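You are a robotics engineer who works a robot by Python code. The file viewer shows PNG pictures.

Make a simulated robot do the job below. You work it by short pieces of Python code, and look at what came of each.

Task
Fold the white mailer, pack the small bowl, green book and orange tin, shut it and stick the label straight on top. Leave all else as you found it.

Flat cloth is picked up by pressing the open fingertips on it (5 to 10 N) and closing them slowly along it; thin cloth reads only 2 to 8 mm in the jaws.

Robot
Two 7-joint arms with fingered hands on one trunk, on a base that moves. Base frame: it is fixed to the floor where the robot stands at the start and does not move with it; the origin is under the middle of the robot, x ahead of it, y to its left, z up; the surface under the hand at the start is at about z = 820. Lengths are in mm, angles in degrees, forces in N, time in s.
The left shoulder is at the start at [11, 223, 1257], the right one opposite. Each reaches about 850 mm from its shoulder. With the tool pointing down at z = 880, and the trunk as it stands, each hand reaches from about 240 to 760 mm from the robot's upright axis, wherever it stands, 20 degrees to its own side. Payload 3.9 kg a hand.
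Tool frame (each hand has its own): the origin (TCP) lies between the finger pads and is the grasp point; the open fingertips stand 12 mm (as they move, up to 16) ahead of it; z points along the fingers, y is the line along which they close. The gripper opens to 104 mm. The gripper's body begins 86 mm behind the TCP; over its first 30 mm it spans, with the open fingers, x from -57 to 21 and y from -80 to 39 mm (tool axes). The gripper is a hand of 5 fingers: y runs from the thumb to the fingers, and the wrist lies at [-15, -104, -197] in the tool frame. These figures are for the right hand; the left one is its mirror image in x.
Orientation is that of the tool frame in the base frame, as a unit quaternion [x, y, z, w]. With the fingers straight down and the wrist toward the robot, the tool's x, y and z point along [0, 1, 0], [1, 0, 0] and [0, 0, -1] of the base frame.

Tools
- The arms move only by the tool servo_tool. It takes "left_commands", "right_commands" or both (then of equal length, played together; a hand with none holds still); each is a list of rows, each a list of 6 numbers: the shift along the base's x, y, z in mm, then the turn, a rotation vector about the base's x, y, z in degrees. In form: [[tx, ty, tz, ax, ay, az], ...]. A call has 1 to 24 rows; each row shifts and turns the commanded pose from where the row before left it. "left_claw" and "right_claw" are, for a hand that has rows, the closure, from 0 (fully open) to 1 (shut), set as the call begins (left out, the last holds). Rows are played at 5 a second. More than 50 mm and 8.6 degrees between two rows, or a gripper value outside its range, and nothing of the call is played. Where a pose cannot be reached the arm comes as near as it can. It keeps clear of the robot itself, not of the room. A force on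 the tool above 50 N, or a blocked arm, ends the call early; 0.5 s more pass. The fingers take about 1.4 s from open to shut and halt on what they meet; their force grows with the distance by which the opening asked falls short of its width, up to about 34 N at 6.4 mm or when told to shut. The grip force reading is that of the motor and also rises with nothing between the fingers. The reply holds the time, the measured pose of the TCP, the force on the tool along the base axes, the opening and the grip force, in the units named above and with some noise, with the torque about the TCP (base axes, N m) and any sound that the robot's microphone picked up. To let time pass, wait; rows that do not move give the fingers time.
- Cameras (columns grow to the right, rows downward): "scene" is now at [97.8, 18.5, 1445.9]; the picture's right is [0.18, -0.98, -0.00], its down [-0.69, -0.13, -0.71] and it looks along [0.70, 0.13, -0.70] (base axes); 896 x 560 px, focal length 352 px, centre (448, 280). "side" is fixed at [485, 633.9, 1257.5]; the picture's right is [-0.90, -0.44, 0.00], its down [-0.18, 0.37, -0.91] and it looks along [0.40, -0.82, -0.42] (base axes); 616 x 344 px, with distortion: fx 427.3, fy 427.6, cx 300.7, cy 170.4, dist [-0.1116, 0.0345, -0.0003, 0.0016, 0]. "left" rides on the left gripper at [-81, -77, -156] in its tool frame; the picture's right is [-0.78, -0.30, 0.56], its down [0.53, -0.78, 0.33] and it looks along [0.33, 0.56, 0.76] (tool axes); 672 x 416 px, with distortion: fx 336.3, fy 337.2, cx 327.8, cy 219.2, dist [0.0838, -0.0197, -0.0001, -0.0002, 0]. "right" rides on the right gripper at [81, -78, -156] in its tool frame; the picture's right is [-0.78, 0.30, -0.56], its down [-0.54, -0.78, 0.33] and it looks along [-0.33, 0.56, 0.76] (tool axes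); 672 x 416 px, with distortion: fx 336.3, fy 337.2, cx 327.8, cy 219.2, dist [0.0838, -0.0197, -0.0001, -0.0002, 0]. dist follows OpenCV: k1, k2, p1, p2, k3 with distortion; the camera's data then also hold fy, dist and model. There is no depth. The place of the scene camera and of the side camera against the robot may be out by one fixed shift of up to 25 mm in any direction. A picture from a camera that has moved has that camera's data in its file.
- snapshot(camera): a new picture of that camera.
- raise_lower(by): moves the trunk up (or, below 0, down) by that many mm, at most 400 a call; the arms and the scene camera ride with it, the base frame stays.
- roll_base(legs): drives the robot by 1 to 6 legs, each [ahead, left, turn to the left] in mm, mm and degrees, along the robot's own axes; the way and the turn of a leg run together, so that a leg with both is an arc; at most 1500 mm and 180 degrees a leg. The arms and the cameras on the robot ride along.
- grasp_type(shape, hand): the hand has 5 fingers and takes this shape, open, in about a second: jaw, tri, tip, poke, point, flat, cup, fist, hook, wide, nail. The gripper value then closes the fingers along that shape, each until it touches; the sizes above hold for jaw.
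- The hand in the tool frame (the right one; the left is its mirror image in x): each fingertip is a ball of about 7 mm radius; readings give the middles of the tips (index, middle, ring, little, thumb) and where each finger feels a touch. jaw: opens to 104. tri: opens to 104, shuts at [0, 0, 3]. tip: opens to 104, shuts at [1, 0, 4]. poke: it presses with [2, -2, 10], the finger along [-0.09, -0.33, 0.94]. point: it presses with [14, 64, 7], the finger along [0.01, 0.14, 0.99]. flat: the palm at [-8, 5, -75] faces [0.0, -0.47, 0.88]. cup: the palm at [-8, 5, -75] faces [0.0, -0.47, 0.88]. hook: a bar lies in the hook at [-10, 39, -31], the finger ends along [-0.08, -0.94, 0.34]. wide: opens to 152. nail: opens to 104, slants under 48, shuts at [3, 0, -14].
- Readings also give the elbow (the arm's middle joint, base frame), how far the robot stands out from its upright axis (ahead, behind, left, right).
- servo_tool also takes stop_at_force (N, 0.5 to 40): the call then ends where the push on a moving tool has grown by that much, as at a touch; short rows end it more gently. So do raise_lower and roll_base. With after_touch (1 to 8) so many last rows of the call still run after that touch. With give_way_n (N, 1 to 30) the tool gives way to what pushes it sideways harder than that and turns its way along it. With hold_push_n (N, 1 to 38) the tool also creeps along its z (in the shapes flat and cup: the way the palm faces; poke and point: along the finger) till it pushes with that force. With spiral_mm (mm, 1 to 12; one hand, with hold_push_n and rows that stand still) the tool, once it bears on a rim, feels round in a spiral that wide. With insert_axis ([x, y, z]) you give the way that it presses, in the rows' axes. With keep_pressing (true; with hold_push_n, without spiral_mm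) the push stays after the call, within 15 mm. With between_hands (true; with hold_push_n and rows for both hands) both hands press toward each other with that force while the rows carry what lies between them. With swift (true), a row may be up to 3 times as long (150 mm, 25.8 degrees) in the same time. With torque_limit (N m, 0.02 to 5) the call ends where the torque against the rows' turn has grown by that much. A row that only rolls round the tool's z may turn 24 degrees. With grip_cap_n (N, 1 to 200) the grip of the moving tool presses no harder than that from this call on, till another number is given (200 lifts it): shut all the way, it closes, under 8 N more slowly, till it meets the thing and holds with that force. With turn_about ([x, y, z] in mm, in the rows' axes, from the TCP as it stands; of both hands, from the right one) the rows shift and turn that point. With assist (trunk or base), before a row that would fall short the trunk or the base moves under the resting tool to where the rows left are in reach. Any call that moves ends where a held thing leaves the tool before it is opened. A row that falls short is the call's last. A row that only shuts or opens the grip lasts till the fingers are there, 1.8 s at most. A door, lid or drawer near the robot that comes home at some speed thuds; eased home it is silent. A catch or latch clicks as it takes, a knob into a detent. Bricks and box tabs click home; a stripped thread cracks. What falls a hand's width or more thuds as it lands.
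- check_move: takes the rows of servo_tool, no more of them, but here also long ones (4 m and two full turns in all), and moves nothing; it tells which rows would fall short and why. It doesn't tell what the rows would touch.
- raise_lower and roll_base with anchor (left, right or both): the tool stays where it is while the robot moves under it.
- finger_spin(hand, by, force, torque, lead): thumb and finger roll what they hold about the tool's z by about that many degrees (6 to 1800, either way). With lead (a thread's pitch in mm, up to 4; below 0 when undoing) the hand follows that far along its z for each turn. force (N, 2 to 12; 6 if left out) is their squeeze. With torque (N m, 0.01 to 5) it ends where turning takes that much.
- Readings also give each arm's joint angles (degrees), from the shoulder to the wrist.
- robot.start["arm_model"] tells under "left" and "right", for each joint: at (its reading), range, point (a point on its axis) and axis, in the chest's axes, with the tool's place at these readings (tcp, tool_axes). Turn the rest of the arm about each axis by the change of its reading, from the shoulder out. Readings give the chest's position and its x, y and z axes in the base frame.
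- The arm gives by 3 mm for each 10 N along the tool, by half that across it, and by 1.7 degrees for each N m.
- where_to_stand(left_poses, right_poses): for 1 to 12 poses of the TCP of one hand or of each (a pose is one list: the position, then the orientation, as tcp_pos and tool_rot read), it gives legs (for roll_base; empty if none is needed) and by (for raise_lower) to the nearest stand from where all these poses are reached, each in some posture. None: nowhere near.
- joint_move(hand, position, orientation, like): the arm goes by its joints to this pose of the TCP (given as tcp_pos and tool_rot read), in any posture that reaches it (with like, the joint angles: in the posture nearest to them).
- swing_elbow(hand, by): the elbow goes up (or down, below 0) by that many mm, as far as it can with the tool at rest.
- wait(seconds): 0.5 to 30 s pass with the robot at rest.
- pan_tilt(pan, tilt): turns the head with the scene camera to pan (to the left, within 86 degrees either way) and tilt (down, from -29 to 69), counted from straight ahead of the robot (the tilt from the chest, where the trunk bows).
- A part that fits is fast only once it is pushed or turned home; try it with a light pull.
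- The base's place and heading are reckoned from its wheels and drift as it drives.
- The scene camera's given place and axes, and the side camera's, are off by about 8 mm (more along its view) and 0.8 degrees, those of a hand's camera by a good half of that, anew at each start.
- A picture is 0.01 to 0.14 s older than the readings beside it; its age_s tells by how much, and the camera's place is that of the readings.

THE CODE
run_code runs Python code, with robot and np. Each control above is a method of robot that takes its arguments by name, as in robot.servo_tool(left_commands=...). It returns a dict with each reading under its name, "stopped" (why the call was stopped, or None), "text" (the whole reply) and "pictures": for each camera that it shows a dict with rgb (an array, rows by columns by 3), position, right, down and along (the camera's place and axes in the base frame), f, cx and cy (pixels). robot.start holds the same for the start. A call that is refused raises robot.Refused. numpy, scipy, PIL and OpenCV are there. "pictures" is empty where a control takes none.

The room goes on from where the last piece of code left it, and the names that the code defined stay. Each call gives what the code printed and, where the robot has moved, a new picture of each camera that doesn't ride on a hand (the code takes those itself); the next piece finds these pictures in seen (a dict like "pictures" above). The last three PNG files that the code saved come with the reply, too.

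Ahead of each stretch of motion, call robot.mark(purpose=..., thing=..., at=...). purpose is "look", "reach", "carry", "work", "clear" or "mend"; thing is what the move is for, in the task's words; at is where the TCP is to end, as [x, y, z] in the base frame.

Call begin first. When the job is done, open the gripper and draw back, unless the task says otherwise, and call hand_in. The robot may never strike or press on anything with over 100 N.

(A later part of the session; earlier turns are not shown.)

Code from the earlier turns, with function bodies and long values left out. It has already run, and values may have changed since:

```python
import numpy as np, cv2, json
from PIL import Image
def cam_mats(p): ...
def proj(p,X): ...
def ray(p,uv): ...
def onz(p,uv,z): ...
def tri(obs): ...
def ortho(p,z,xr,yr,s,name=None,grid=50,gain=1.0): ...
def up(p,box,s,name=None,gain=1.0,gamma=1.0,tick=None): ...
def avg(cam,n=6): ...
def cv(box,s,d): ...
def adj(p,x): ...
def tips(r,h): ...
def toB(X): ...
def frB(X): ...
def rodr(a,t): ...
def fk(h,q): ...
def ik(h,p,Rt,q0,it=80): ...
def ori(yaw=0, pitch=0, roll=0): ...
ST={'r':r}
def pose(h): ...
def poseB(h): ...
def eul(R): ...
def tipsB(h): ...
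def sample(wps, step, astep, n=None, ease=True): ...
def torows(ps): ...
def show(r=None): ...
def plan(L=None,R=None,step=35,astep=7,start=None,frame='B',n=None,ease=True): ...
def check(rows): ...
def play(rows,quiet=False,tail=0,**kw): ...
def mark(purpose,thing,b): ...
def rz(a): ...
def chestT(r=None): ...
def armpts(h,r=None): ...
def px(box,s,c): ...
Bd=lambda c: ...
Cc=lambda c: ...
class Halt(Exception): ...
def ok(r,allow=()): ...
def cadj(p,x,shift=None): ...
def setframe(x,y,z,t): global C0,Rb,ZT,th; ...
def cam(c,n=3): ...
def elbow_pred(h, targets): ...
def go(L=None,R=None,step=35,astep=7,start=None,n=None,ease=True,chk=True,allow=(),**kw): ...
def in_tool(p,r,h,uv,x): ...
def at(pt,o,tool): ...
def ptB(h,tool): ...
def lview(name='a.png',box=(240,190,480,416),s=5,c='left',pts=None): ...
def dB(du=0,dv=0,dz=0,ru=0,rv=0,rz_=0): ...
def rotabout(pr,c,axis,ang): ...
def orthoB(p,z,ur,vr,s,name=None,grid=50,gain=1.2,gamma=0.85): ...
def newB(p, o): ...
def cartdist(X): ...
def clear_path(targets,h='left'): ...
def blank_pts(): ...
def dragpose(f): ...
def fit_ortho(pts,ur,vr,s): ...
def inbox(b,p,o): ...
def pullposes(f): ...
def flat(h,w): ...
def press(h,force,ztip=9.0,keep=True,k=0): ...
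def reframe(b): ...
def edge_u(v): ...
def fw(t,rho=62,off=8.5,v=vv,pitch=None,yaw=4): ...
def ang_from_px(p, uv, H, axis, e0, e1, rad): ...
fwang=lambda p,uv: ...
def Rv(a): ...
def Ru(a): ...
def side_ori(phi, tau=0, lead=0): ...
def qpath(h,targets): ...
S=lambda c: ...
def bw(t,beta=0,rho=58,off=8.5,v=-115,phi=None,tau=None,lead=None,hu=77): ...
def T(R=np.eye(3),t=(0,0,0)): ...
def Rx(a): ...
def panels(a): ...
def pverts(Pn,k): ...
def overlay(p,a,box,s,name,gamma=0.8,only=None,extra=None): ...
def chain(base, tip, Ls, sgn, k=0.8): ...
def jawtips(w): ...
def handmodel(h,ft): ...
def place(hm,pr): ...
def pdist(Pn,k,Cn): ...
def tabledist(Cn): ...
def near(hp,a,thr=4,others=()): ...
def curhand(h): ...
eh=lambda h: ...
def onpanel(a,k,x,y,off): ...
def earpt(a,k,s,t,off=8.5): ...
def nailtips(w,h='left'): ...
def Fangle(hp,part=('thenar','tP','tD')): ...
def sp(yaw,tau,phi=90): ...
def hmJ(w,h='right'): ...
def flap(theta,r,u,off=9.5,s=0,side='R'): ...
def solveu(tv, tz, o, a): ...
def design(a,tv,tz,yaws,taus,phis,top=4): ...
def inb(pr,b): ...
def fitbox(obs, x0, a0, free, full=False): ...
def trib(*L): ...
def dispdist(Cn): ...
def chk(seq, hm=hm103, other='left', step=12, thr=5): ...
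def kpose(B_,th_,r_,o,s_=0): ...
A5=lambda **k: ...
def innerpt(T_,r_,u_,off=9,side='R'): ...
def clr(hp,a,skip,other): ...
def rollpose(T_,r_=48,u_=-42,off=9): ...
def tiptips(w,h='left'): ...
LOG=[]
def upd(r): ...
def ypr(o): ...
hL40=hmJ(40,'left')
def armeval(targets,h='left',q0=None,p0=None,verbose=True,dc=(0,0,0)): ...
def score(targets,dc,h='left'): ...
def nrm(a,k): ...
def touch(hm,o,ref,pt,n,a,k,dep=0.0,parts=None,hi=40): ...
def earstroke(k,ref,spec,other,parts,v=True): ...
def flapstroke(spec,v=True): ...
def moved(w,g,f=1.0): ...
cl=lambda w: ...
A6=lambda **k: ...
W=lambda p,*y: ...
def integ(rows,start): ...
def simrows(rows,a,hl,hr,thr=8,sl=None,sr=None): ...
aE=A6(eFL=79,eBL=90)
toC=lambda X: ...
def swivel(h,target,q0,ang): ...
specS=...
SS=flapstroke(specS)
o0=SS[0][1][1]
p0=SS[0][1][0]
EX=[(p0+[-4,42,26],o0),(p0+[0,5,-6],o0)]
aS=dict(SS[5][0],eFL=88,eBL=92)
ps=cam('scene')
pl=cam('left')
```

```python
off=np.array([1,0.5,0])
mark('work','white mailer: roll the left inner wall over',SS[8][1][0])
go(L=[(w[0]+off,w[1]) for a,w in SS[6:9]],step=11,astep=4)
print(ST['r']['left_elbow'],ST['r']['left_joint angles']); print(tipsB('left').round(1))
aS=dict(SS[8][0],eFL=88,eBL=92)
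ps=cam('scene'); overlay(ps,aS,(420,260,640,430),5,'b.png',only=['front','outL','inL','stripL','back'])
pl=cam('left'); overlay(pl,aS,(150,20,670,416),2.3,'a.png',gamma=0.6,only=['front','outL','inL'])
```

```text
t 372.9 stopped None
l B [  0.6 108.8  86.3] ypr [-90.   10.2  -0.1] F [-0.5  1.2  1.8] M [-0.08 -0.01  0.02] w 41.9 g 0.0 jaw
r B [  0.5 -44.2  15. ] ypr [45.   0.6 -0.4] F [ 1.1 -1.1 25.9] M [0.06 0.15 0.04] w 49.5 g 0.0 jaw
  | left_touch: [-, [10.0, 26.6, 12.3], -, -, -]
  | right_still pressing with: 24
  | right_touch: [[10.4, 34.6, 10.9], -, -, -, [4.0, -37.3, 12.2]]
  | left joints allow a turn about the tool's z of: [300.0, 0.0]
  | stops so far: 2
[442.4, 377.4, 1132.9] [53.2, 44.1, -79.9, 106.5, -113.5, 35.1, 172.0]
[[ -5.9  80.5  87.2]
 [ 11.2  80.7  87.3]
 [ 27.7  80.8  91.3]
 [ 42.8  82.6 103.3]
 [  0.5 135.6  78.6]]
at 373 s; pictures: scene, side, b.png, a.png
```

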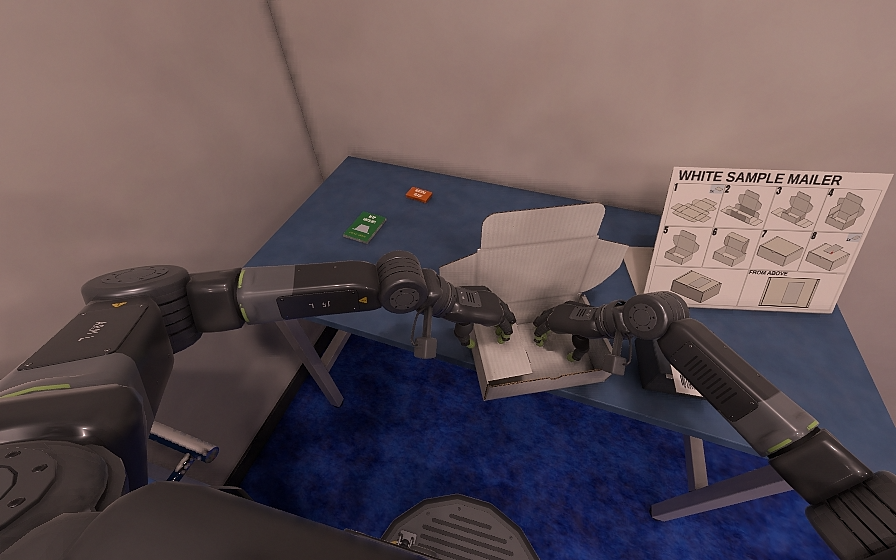

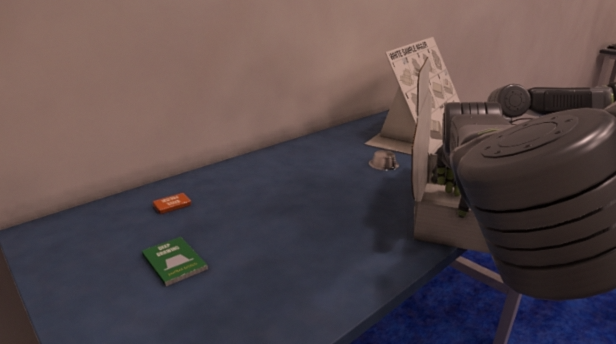

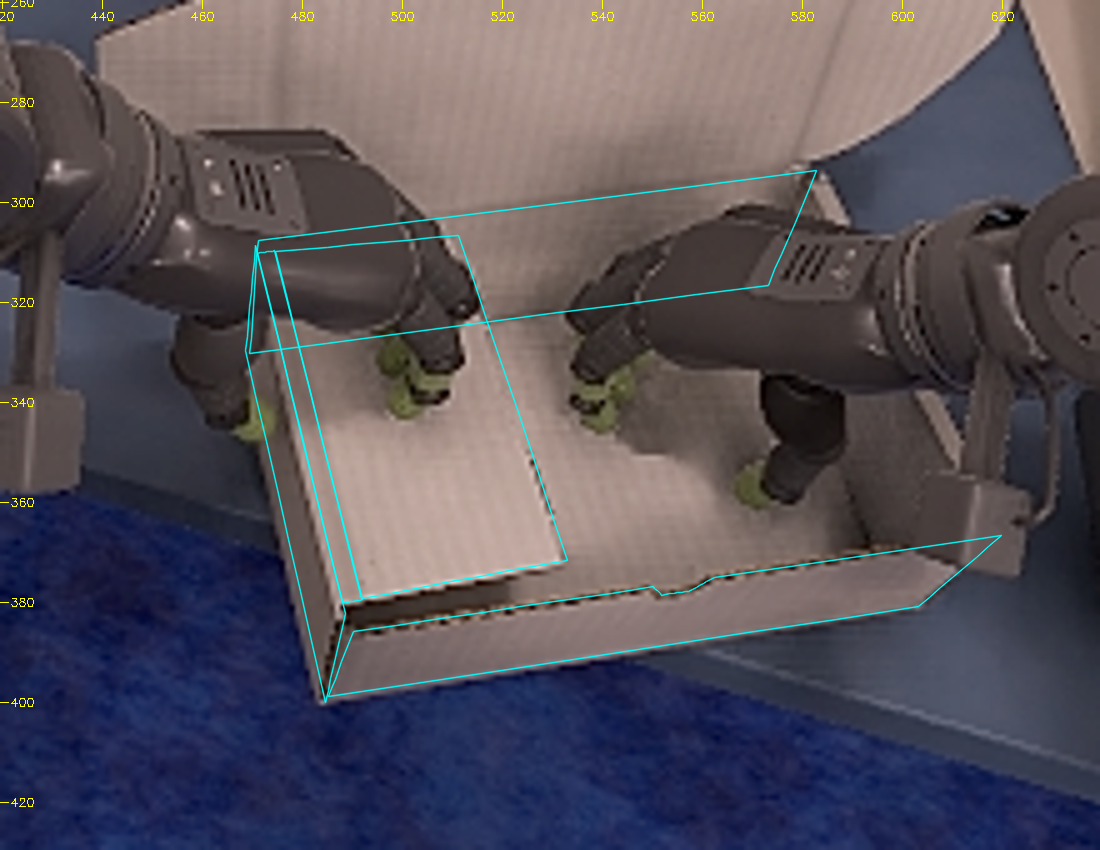

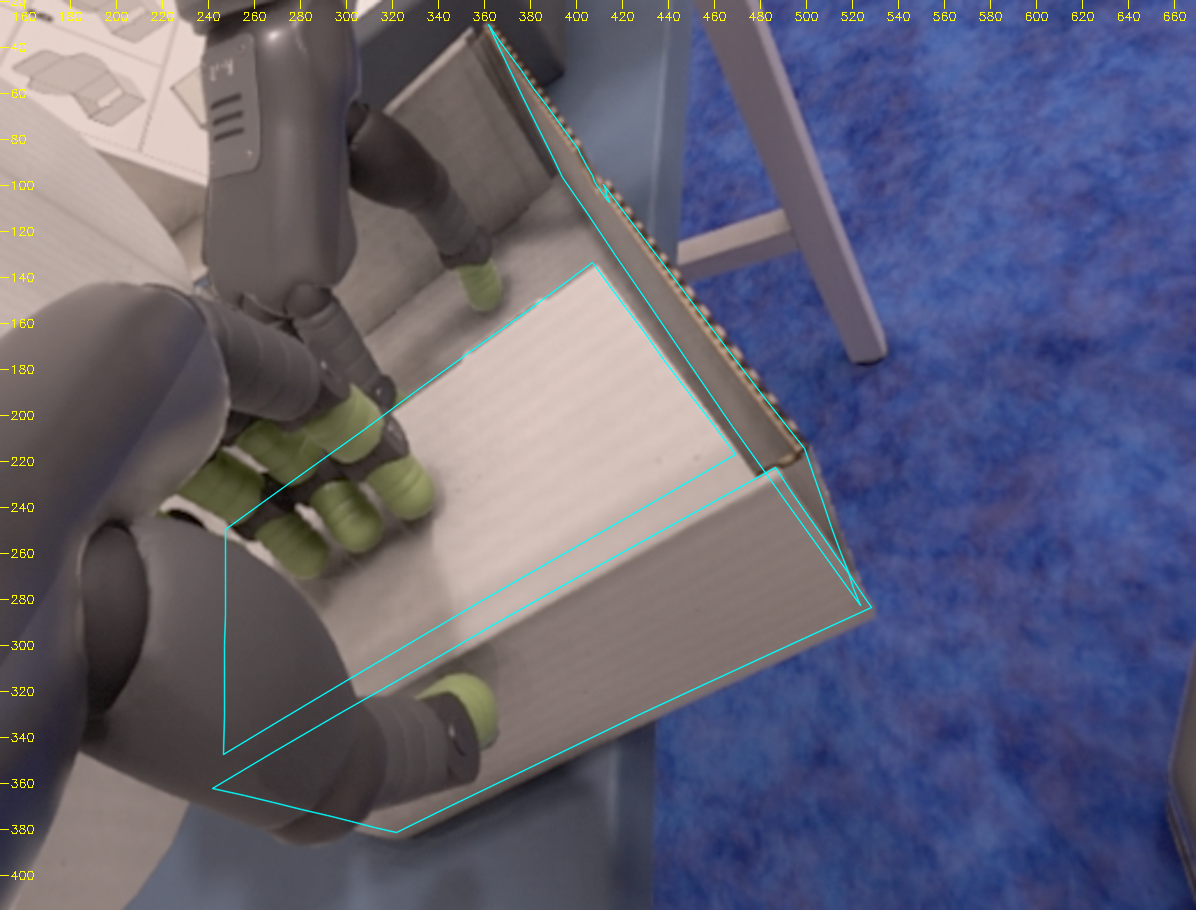

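```python
Lw=[W((0,106,72),-90,4,0),W((0,105,52),-90,0,0),W((0,106,32),-90,-2,0)]
rows=plan(L=Lw,step=7,astep=3); check(rows)
mark('work','white mailer: push the left inner wall down',Lw[-1][0])
ok(play(rows))
print(ST['r']['left_elbow'],ST['r']['left_joint angles']); print(tipsB('left').round(1))
aS=dict(SS[11][0],eFL=88,eBL=92)
ps=cam('scene'); overlay(ps,aS,(420,260,640,430),5,'b.png',only=['front','outL','inL','stripL','back'])
pl=cam('left'); overlay(pl,aS,(150,20,670,416),2.3,'a.png',gamma=0.6,only=['front','outL','inL'])
pr=cam('right'); overlay(pr,aS,(0,0,672,416),1.8,'c.png',gamma=0.6,only=['outL','inL'])
```

```text
CHECK: every row is in reach
left fingertips at the last pose, as now bent (base frame): [[511.0, -81.0, 846.0], [528.0, -79.0, 846.0], [544.0, -77.0, 850.0], [559.0, -77.0, 862.0], [510.0, -25.0, 849.0]]
t 375.2 stopped None
l B [  0.4 104.9  31.4] ypr [-90.1  -2.1   0.2] F [-0.5 -1.   1. ] M [-0.05 -0.   -0.02] w 41.0 g 0.1 jaw
r B [ -0.5 -46.1  15.3] ypr [44.9  0.5 -0.4] F [ 0.2 -1.2 25.6] M [ 0.01  0.22 -0.01] w 49.7 g 0.0 jaw
  | left_touch: [[-6.5, 22.1, 6.1], [10.5, 22.4, 7.1], -, -, -]
  | right_still pressing with: 24
  | right_touch: [[9.5, 33.3, 12.4], -, -, -, [4.8, -36.1, 12.2]]
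  | left joints allow a turn about the tool's z of: [360.0, -20.0]
  | stops so far: 2
[421.0, 332.8, 1075.9] [41.9, 33.2, -67.3, 98.1, -122.8, 53.8, 168.2]
[[ -5.7  79.3  25.7]
 [ 11.3  77.6  26.6]
 [ 27.4  76.4  30.5]
 [ 42.4  75.6  42.7]
 [  0.3 132.8  29.6]]
at 375 s; pictures: scene, side, b.png, a.png, c.png
```

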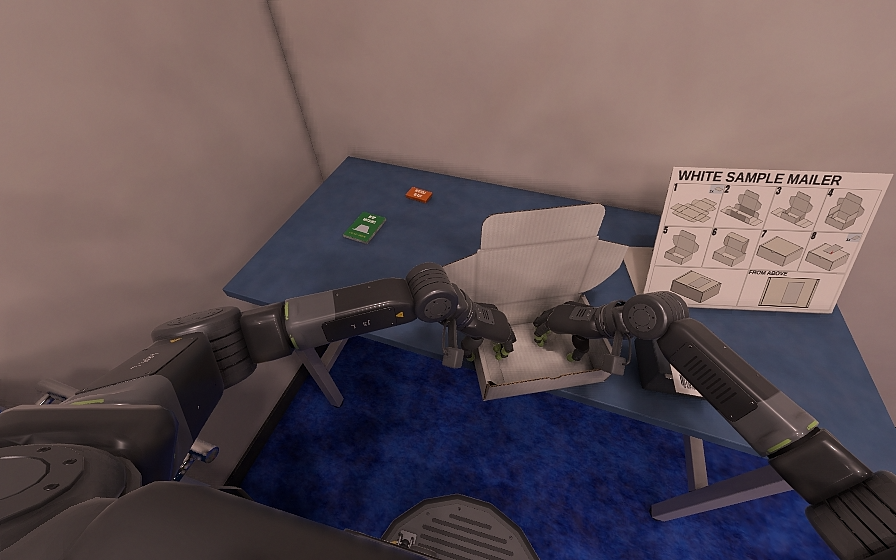

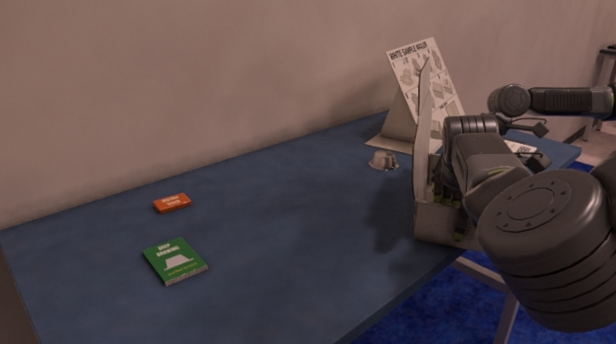

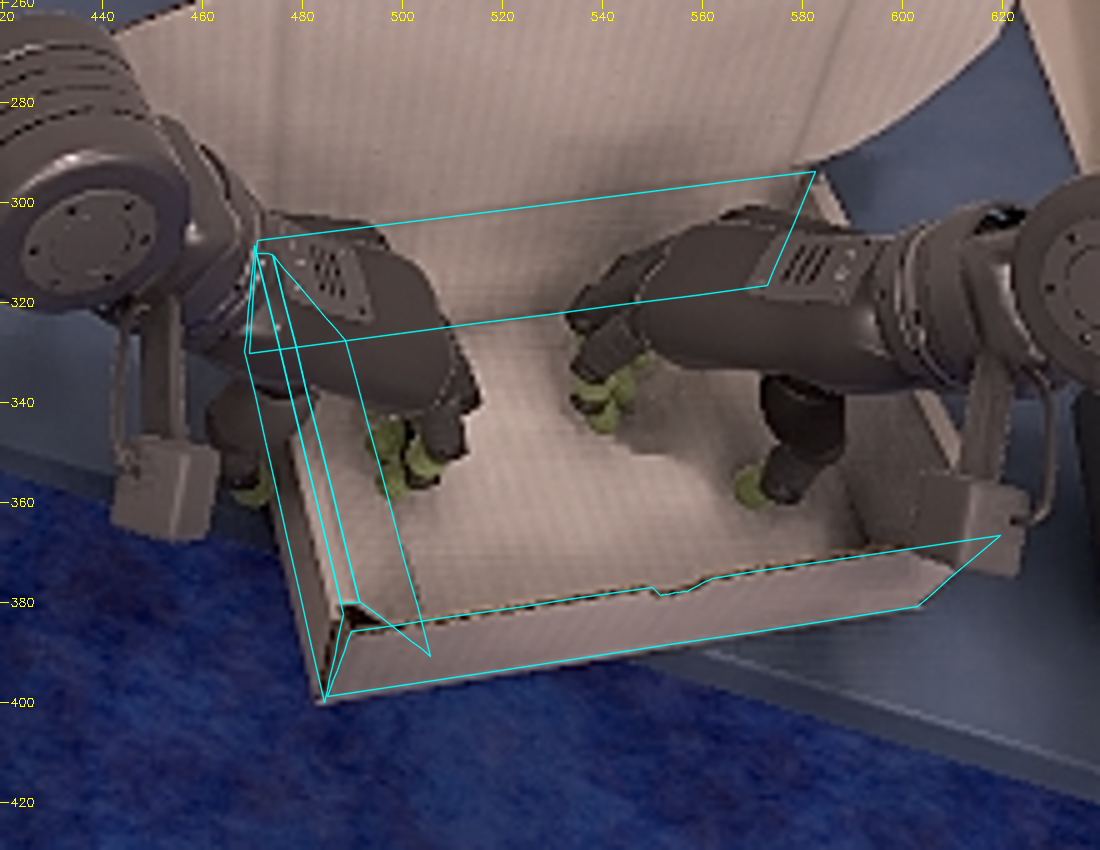

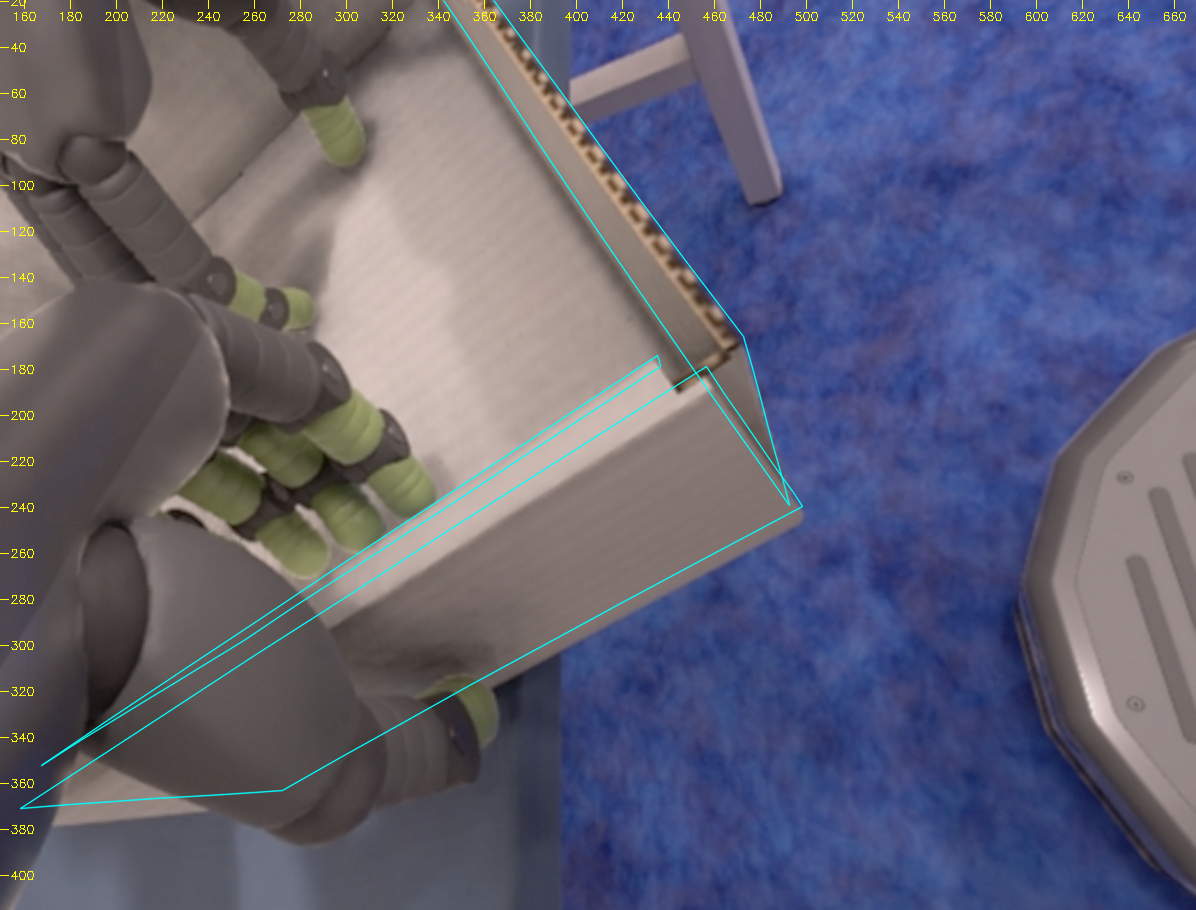

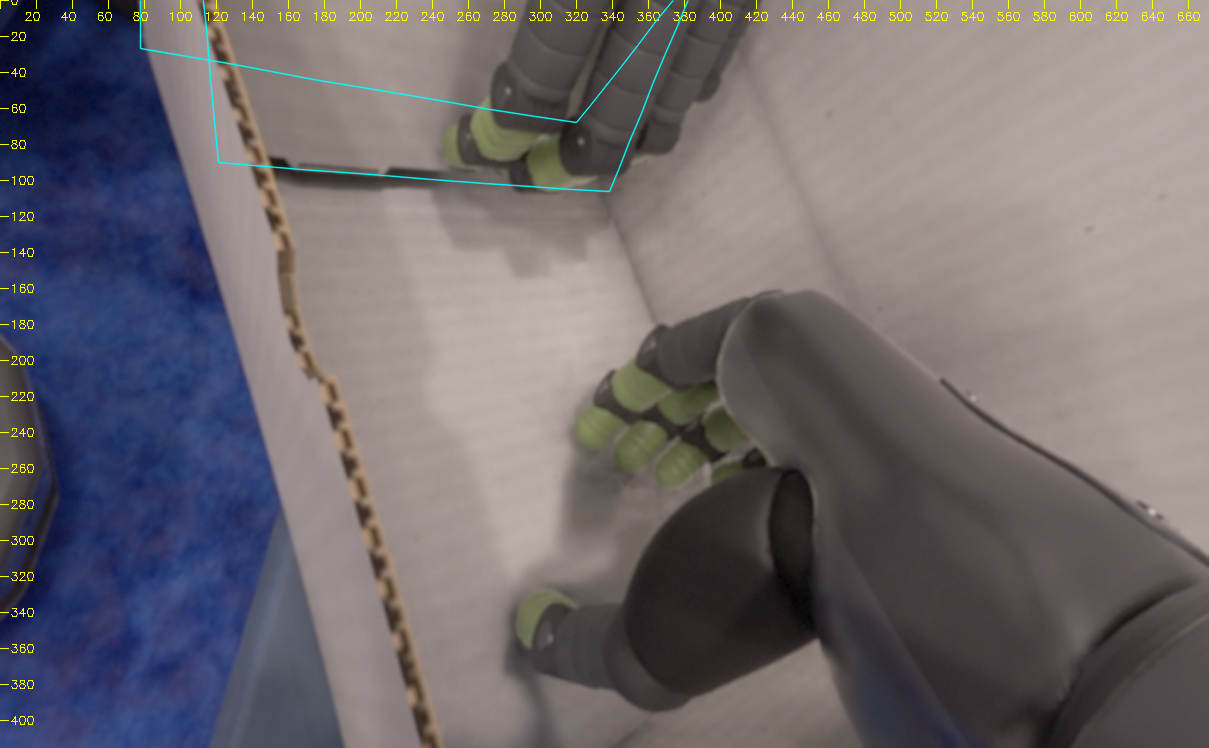

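```python
mark('work','white mailer: press the left inner wall out against the ears',(0,118,32))
r=play({'left_commands':[dB(0,3,0),dB(0,4,0),dB(0,4,0),dB(0,1.5,0)]+[dB()]*4},left_claw=1.0,grip_cap_n=16)
print(tipsB('left').round(1)); print(LOG); print([k for k in r if k not in('text','pictures')])
aS=A6(oL=90,sL=90,iL=90,eFL=90,eBL=90)
pr=cam('right'); up(pr,(100,0,420,200),3.5,'c.png',gamma=0.6,tick=20)
pl=cam('left'); overlay(pl,aS,(150,20,670,416),2.3,'a.png',gamma=0.6,only=['front','outL','inL'])
```

```text
t 376.5 stopped stopped in row 4 (left hand): the held thing left the tool; the commanded pose is now the measured one
l B [  1.1 113.2  29.9] ypr [-90.1  -2.    0.3] F [1.1 0.2 0. ] M [-0.02  0.    0.02] w 29.6 g 8.1 jaw
r B [ -0.7 -46.1  15.2] ypr [44.8  0.1 -0.3] F [ 1.3 -1.  24.4] M [-0.22  0.39 -0.1 ] w 50.2 g 0.1 jaw
  | left_touch: [[-5.4, 15.9, 5.8], -, -, -, [-0.5, -11.6, 1.4]]
  | right_still pressing with: 24
  | right_touch: [[10.0, 34.2, 12.8], [-7.2, 30.4, 12.0], -, -, [3.6, -35.6, 12.3]]
  | left joints allow a turn about the tool's z of: [360.0, -30.0]
  | stops so far: 2
  | stopped in row 4 (left hand): the held thing left the tool; the commanded pose is now the measured one
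[[ -4.7  93.   25.1]
 [ 12.2  92.   25.8]
 [ 28.   91.1  28.8]
 [ 43.   92.8  40.9]
 [  1.4 131.3  28.4]]
[]
['stopped', 'time', 'left_tcp_pos', 'left_tool_rot', 'left_contact_force', 'left_moment', 'left_gripper_width', 'left_grip_force', 'left_shape', 'left_fingertips', 'left_touch', 'left_joint angles', 'left_elbow', 'right_tcp_pos', 'right_tool_rot', 'right_contact_force', 'right_still pressing with', 'right_moment', 'right_gripper_width', 'right_grip_force', 'right_shape', 'right_fingertips', 'right_touch', 'right_joint angles', 'right_elbow', "left joints allow a turn about the tool's z of", 'trunk travel left (down, up)', 'robot x, y, heading', 'stands out', 'chest position', 'chest axes', 'head pan, tilt', 'stops so far', 'stopped in row 4 (left hand)']
at 377 s; pictures: scene, side, c.png, a.png
```

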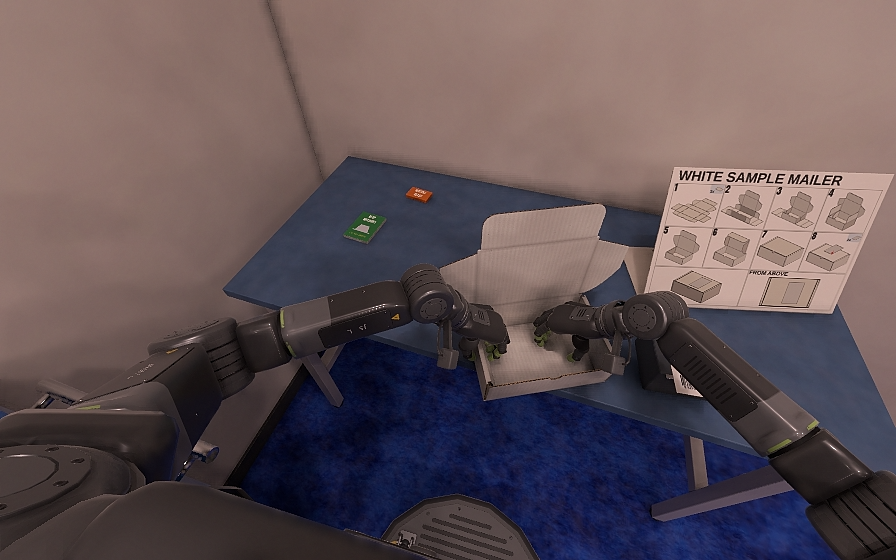

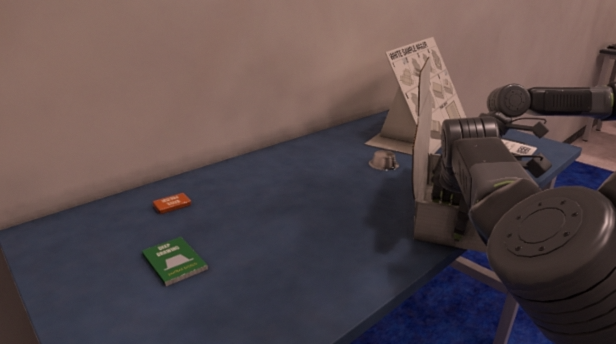

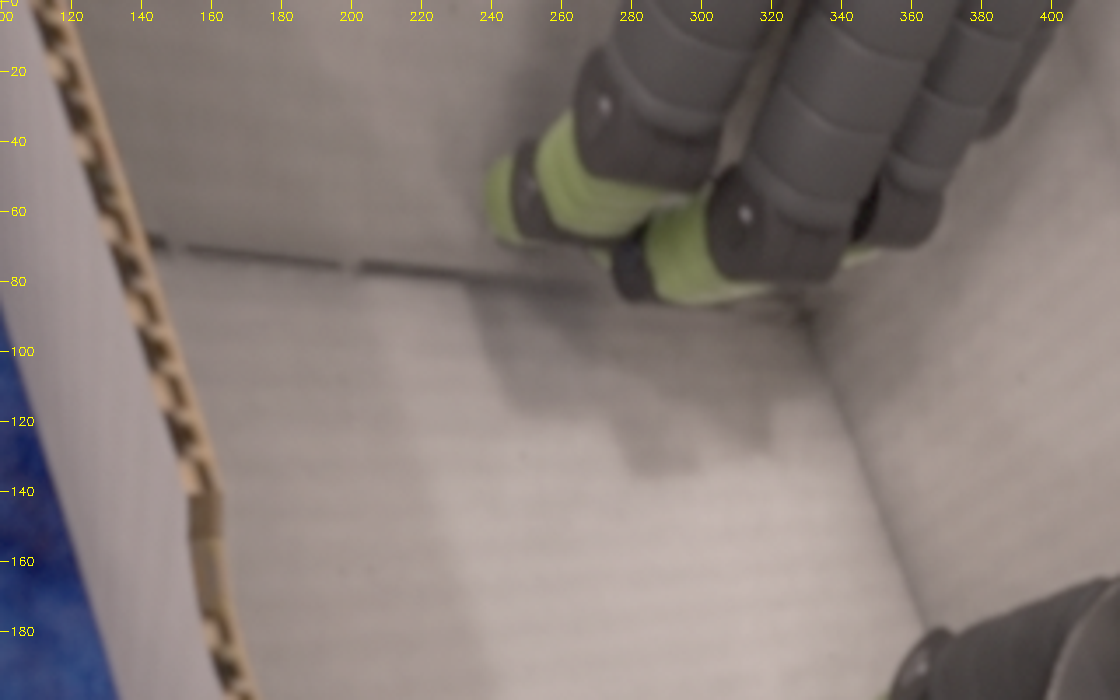

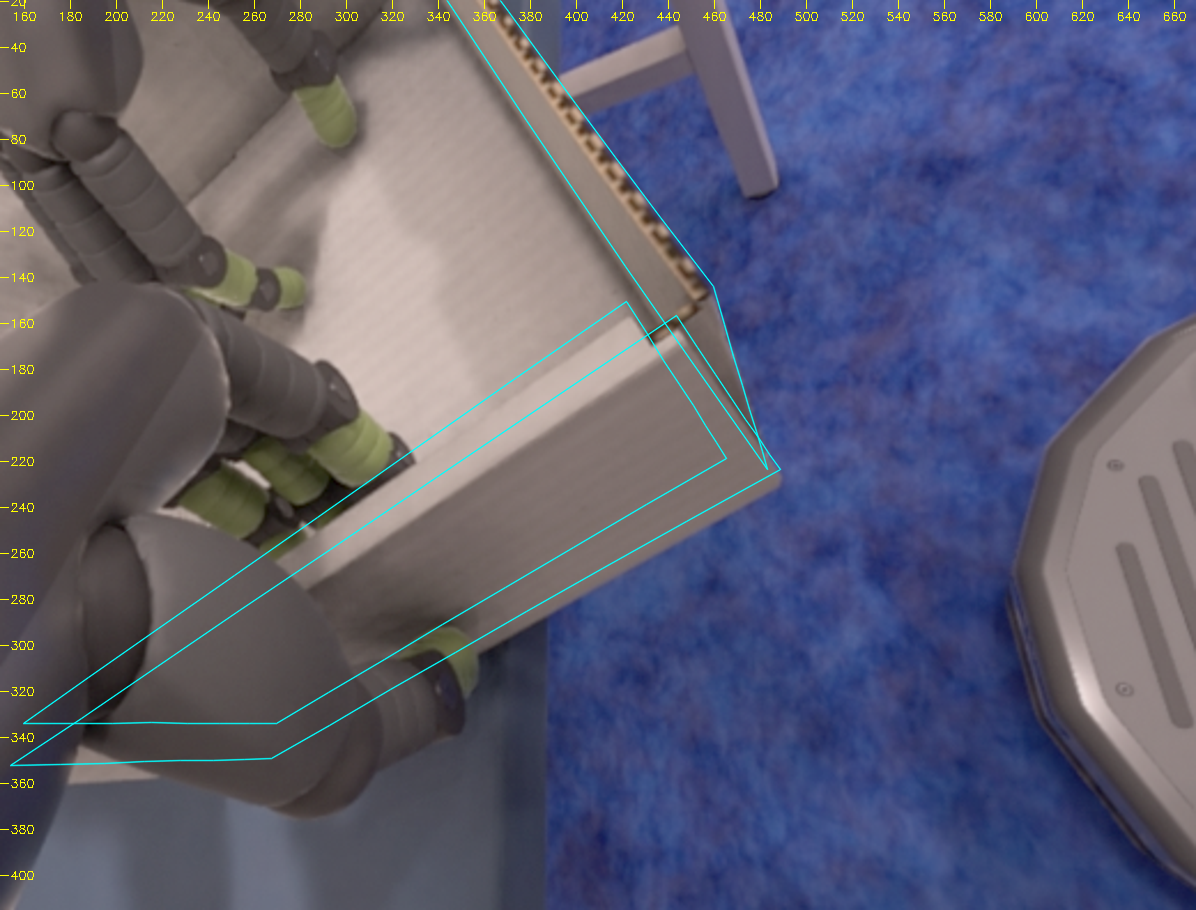

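```python
r=play({'left_commands':[dB(0,1.5,0),dB(0,1.5,0),dB(0,1,0)]+[dB()]*4},left_claw=1.0,grip_cap_n=20)
print(tipsB('left').round(1)); print(LOG)
pr=cam('right'); up(pr,(100,0,420,200),3.5,'c.png',gamma=0.6,tick=20)
```

```text
t 378.6 stopped None
l B [  1.3 120.6  30. ] ypr [-90.   -2.3   0.2] F [ 0.9  4.2 -2.4] M [-0.01 -0.02  0.  ] w 11.3 g 20.4 jaw
r B [ -0.8 -44.5  14.1] ypr [44.7  0.4 -0.4] F [ 0.3 -1.8 23.9] M [ 0.11  0.09 -0.04] w 50.9 g 0.2 jaw
  | left_mean force: [-0.24, 2.96, -3.77]
  | left_touch: [[-6.0, 6.4, 2.8], [10.6, 4.7, 3.7], -, [44.5, 5.2, -12.2], [-0.5, -3.7, 0.9]]
  | right_mean force: [1.1, -0.86, 23.42]
  | right_still pressing with: 24
  | right_touch: [[9.8, 33.8, 12.1], -, -, -, [4.3, -37.3, 11.5]]
  | left joints allow a turn about the tool's z of: [360.0, -30.0]
  | stops so far: 2
[[ -4.5 110.9  25.8]
 [ 12.7 109.9  27. ]
 [ 28.  106.4  29.3]
 [ 44.1 110.4  42.3]
 [  0.4 130.4  30.3]]
[]
at 379 s; pictures: scene, side, c.png
```

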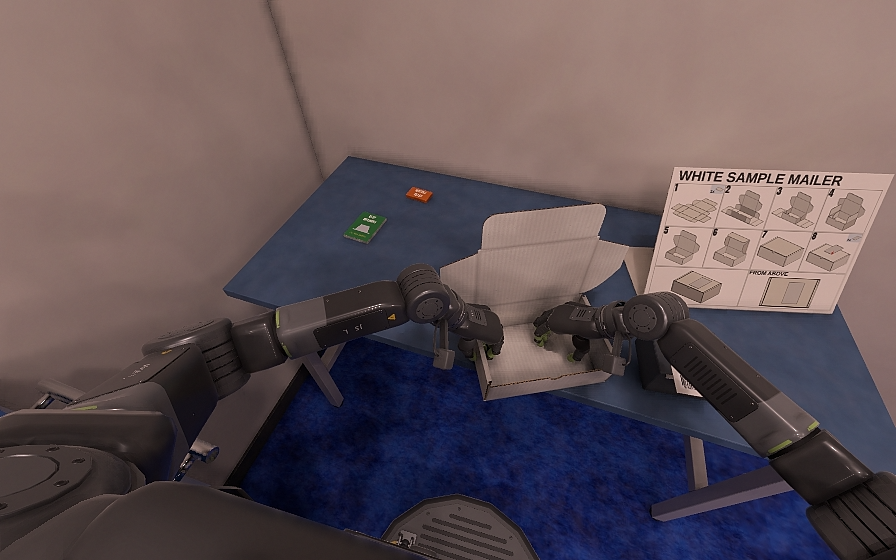

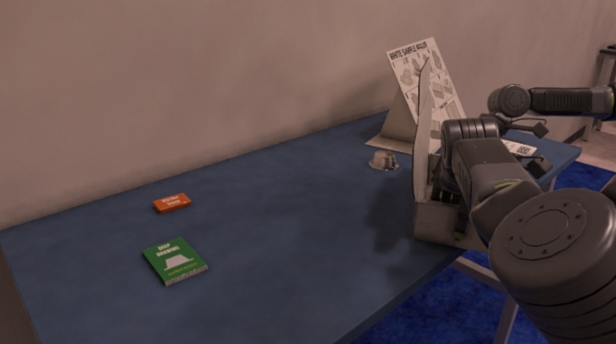

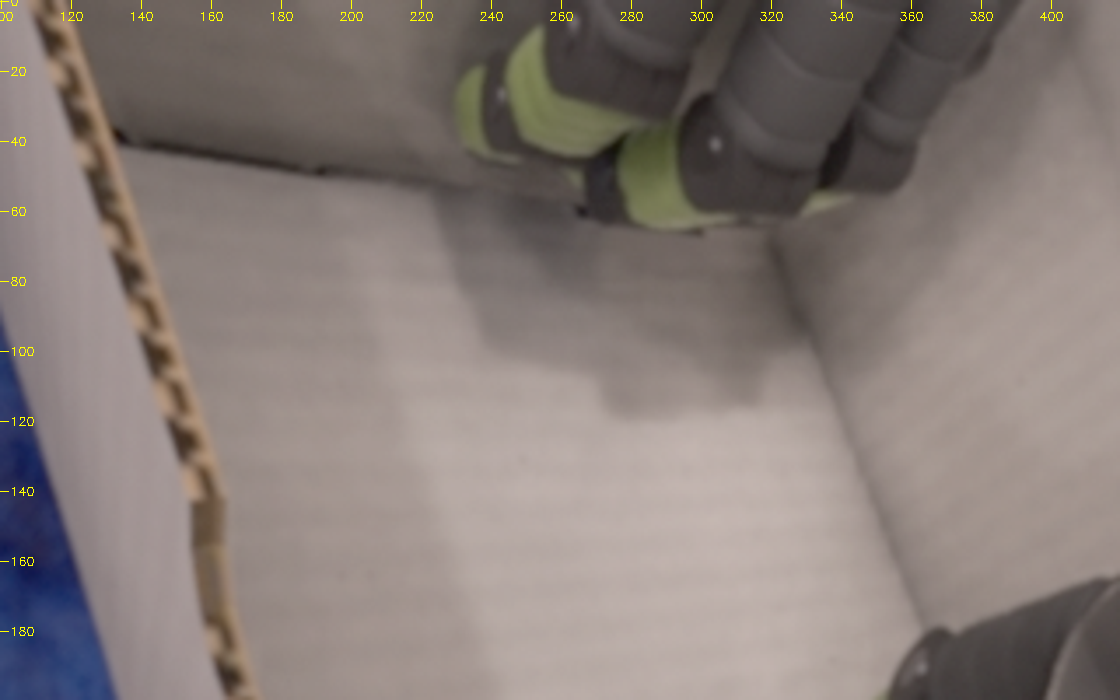

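```python
print(r['text'])
pr=cam('right',10); up(pr,(120,20,340,90),5.4,'c.png',gamma=0.8,gain=1.6,tick=10)
pl=cam('left',6); up(pl,(360,100,520,240),7,'a.png',gamma=0.7,tick=20)
ps=cam('scene',6); up(ps,(460,340,520,410),14,'b.png',gamma=0.8,tick=10)
```

```text
time: 378.6
left_tcp_pos: [512.2, -38.2, 850.2]
left_tool_rot: [0.998, 0.056, 0.001, -0.02]
left_contact_force: [0.4, 4.3, -2.4]
left_mean force: [-0.24, 2.96, -3.77]
left_moment: [-0.01, -0.02, 0.0]
left_gripper_width: 11.3
left_grip_force: 20.4
left_shape: jaw
left_fingertips: [[-5.9, 9.8, 3.8], [11.4, 10.8, 2.6], [26.7, 14.2, 0.2], [42.8, 9.7, -12.5], [-0.9, -9.8, 0.1]]
left_touch: [[-6.0, 6.4, 2.8], [10.6, 4.7, 3.7], -, [44.5, 5.2, -12.2], [-0.5, -3.7, 0.9]]
left_joint angles: [38.2, 34.2, -62.8, 99.7, -123.5, 56.2, 165.8]
left_elbow: [408.4, 340.4, 1066.5]
right_tcp_pos: [528.6, -202.5, 834.3]
right_tool_rot: [0.333, 0.943, 0.002, 0.004]
right_contact_force: [0.5, -1.8, 23.9]
right_mean force: [1.1, -0.86, 23.42]
right_still pressing with: 24
right_moment: [0.1, 0.1, -0.04]
right_gripper_width: 50.9
right_grip_force: 0.2
right_shape: jaw
right_fingertips: [[6.4, 32.6, 4.2], [-10.9, 32.3, 4.1], [-27.8, 33.2, -0.1], [-42.1, 35.0, -12.3], [0.0, -33.3, 3.9]]
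right_touch: [[9.8, 33.8, 12.1], -, -, -, [4.3, -37.3, 11.5]]
right_joint angles: [37.5, 30.8, -53.7, 83.8, 67.4, -55.6, -35.5]
right_elbow: [189.7, -396.5, 1059.3]
left joints allow a turn about the tool's z of: [360.0, -30.0]
trunk travel left (down, up): [-394.0, -2.0]
robot x, y, heading: [114.5, 21.1, -16.9]
stands out: [532.0, 298.0, 470.0, 456.0]
chest position: [82.2, 31.4, 1280.0]
chest axes: [[0.9571, -0.2898, 0.0007], [0.2898, 0.9571, -0.0011], [-0.0003, 0.0013, 1.0]]
head pan, tilt: [15.0, 50.0]
stops so far: 2
at 379 s; pictures: c.png, a.png, b.png
```

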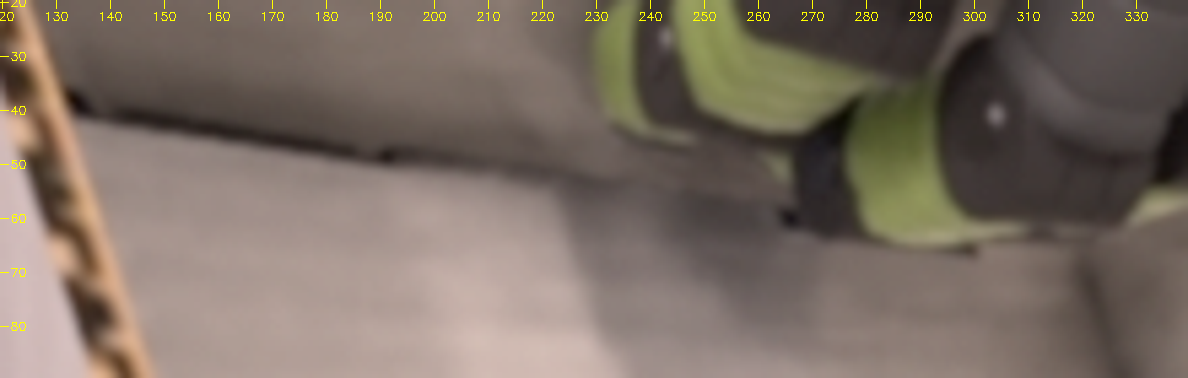

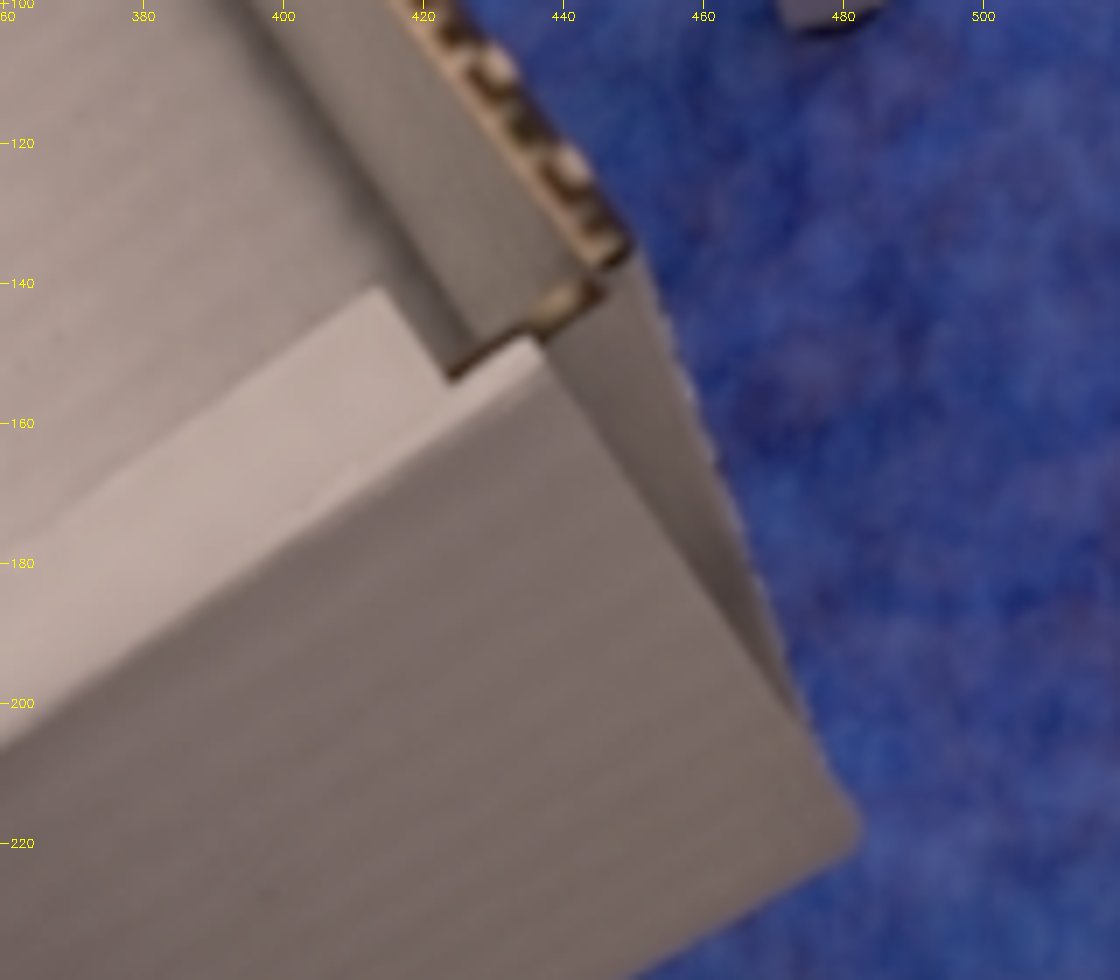

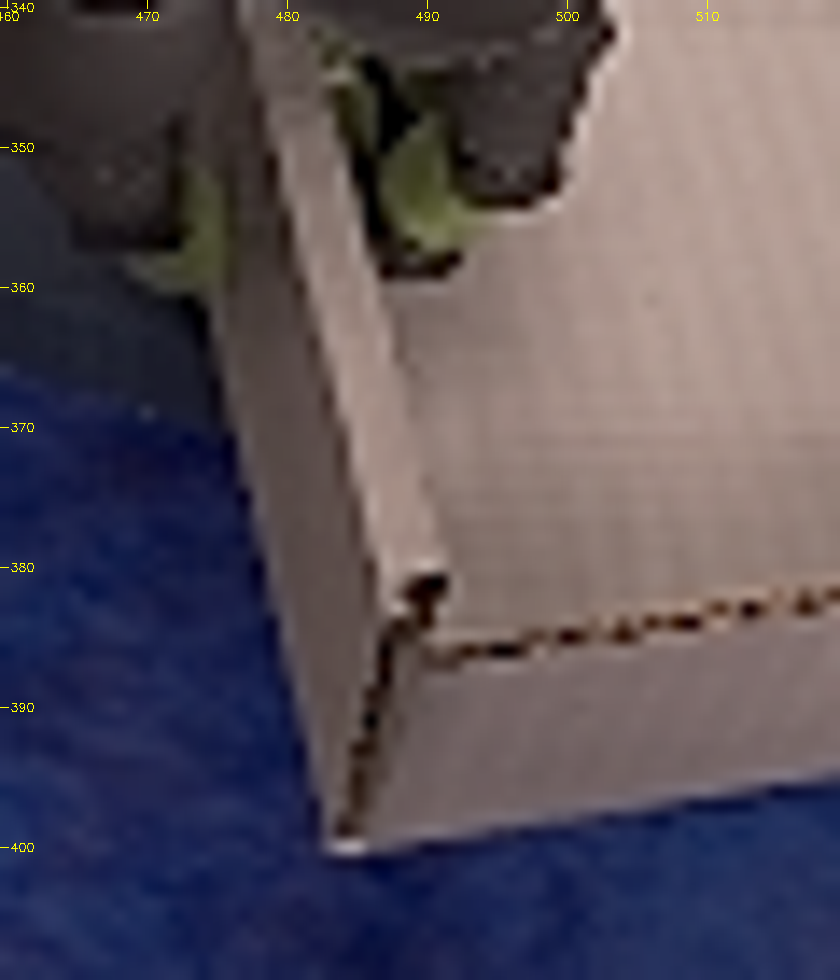

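```python
def avg(cam,n=6):
    rs=[robot.snapshot(camera=cam) for i in range(n)]
    for r_ in rs:
        if r_['text'].strip()!='taken': print('  >> SNAP',r_['text']); LOG.append(('snap',r_['text']))
    ps=[r_['pictures'][cam] for r_ in rs]
    p=dict(ps[-1]); p['rgb']=np.mean([q['rgb'].astype(float) for q in ps],0).round().astype(np.uint8)
    for k in ['position','right','down','along']: p[k]=np.mean([q[k] for q in ps],0)
    return p
pr0=pr
mark('work','white mailer: press the left wall down into its slots',(1,120,24))
r=play({'left_commands':[dB(0,0,-2.5)]*5+[dB()]*2},grip_cap_n=26,left_claw=1.0)
print(tipsB('left').round(1)); print(LOG)
pr=cam('right',10); Image.fromarray(np.vstack([up(q_,(120,20,340,90),5.4,None,gamma=0.8,gain=1.6,tick=10) for q_ in (pr0,pr)])).save('c.png')
pl=cam('left',6); up(pl,(360,80,520,220),7,'a.png',gamma=0.7,tick=20)
```

```text
t 380.6 stopped None
l B [ -0.1 118.1  28.6] ypr [-90.3  -1.7   0.7] F [-3.2  9.9 19.8] M [ 0.08 -0.02 -0.09] w 8.9 g 26.1 jaw
r B [  0.4 -44.9  14.6] ypr [44.9  0.3 -0.4] F [ 3.1  2.  23.2] M [-0.26  0.39  0.05] w 53.1 g 0.1 jaw
  | left_mean force: [-3.8, 9.07, 19.14]
  | left_touch: [[-4.0, 4.8, 3.2], [11.2, 4.2, 1.9], [28.9, 4.0, -0.8], [43.3, 3.1, -12.2], [0.3, -5.0, 1.2]]
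  | right_mean force: [3.56, 0.82, 22.86]
  | right_still pressing with: 24
  | right_touch: [[10.0, 35.2, 11.7], -, -, -, [2.7, -37.9, 12.0]]
  | left joints allow a turn about the tool's z of: [360.0, -30.0]
  | stops so far: 2
[[ -4.5 110.9  25.4]
 [ 11.4 109.1  26. ]
 [ 27.8 108.4  29.1]
 [ 42.4 109.2  40.7]
 [ -0.1 127.8  27.4]]
[]
at 381 s; pictures: scene, side, c.png, a.png
```

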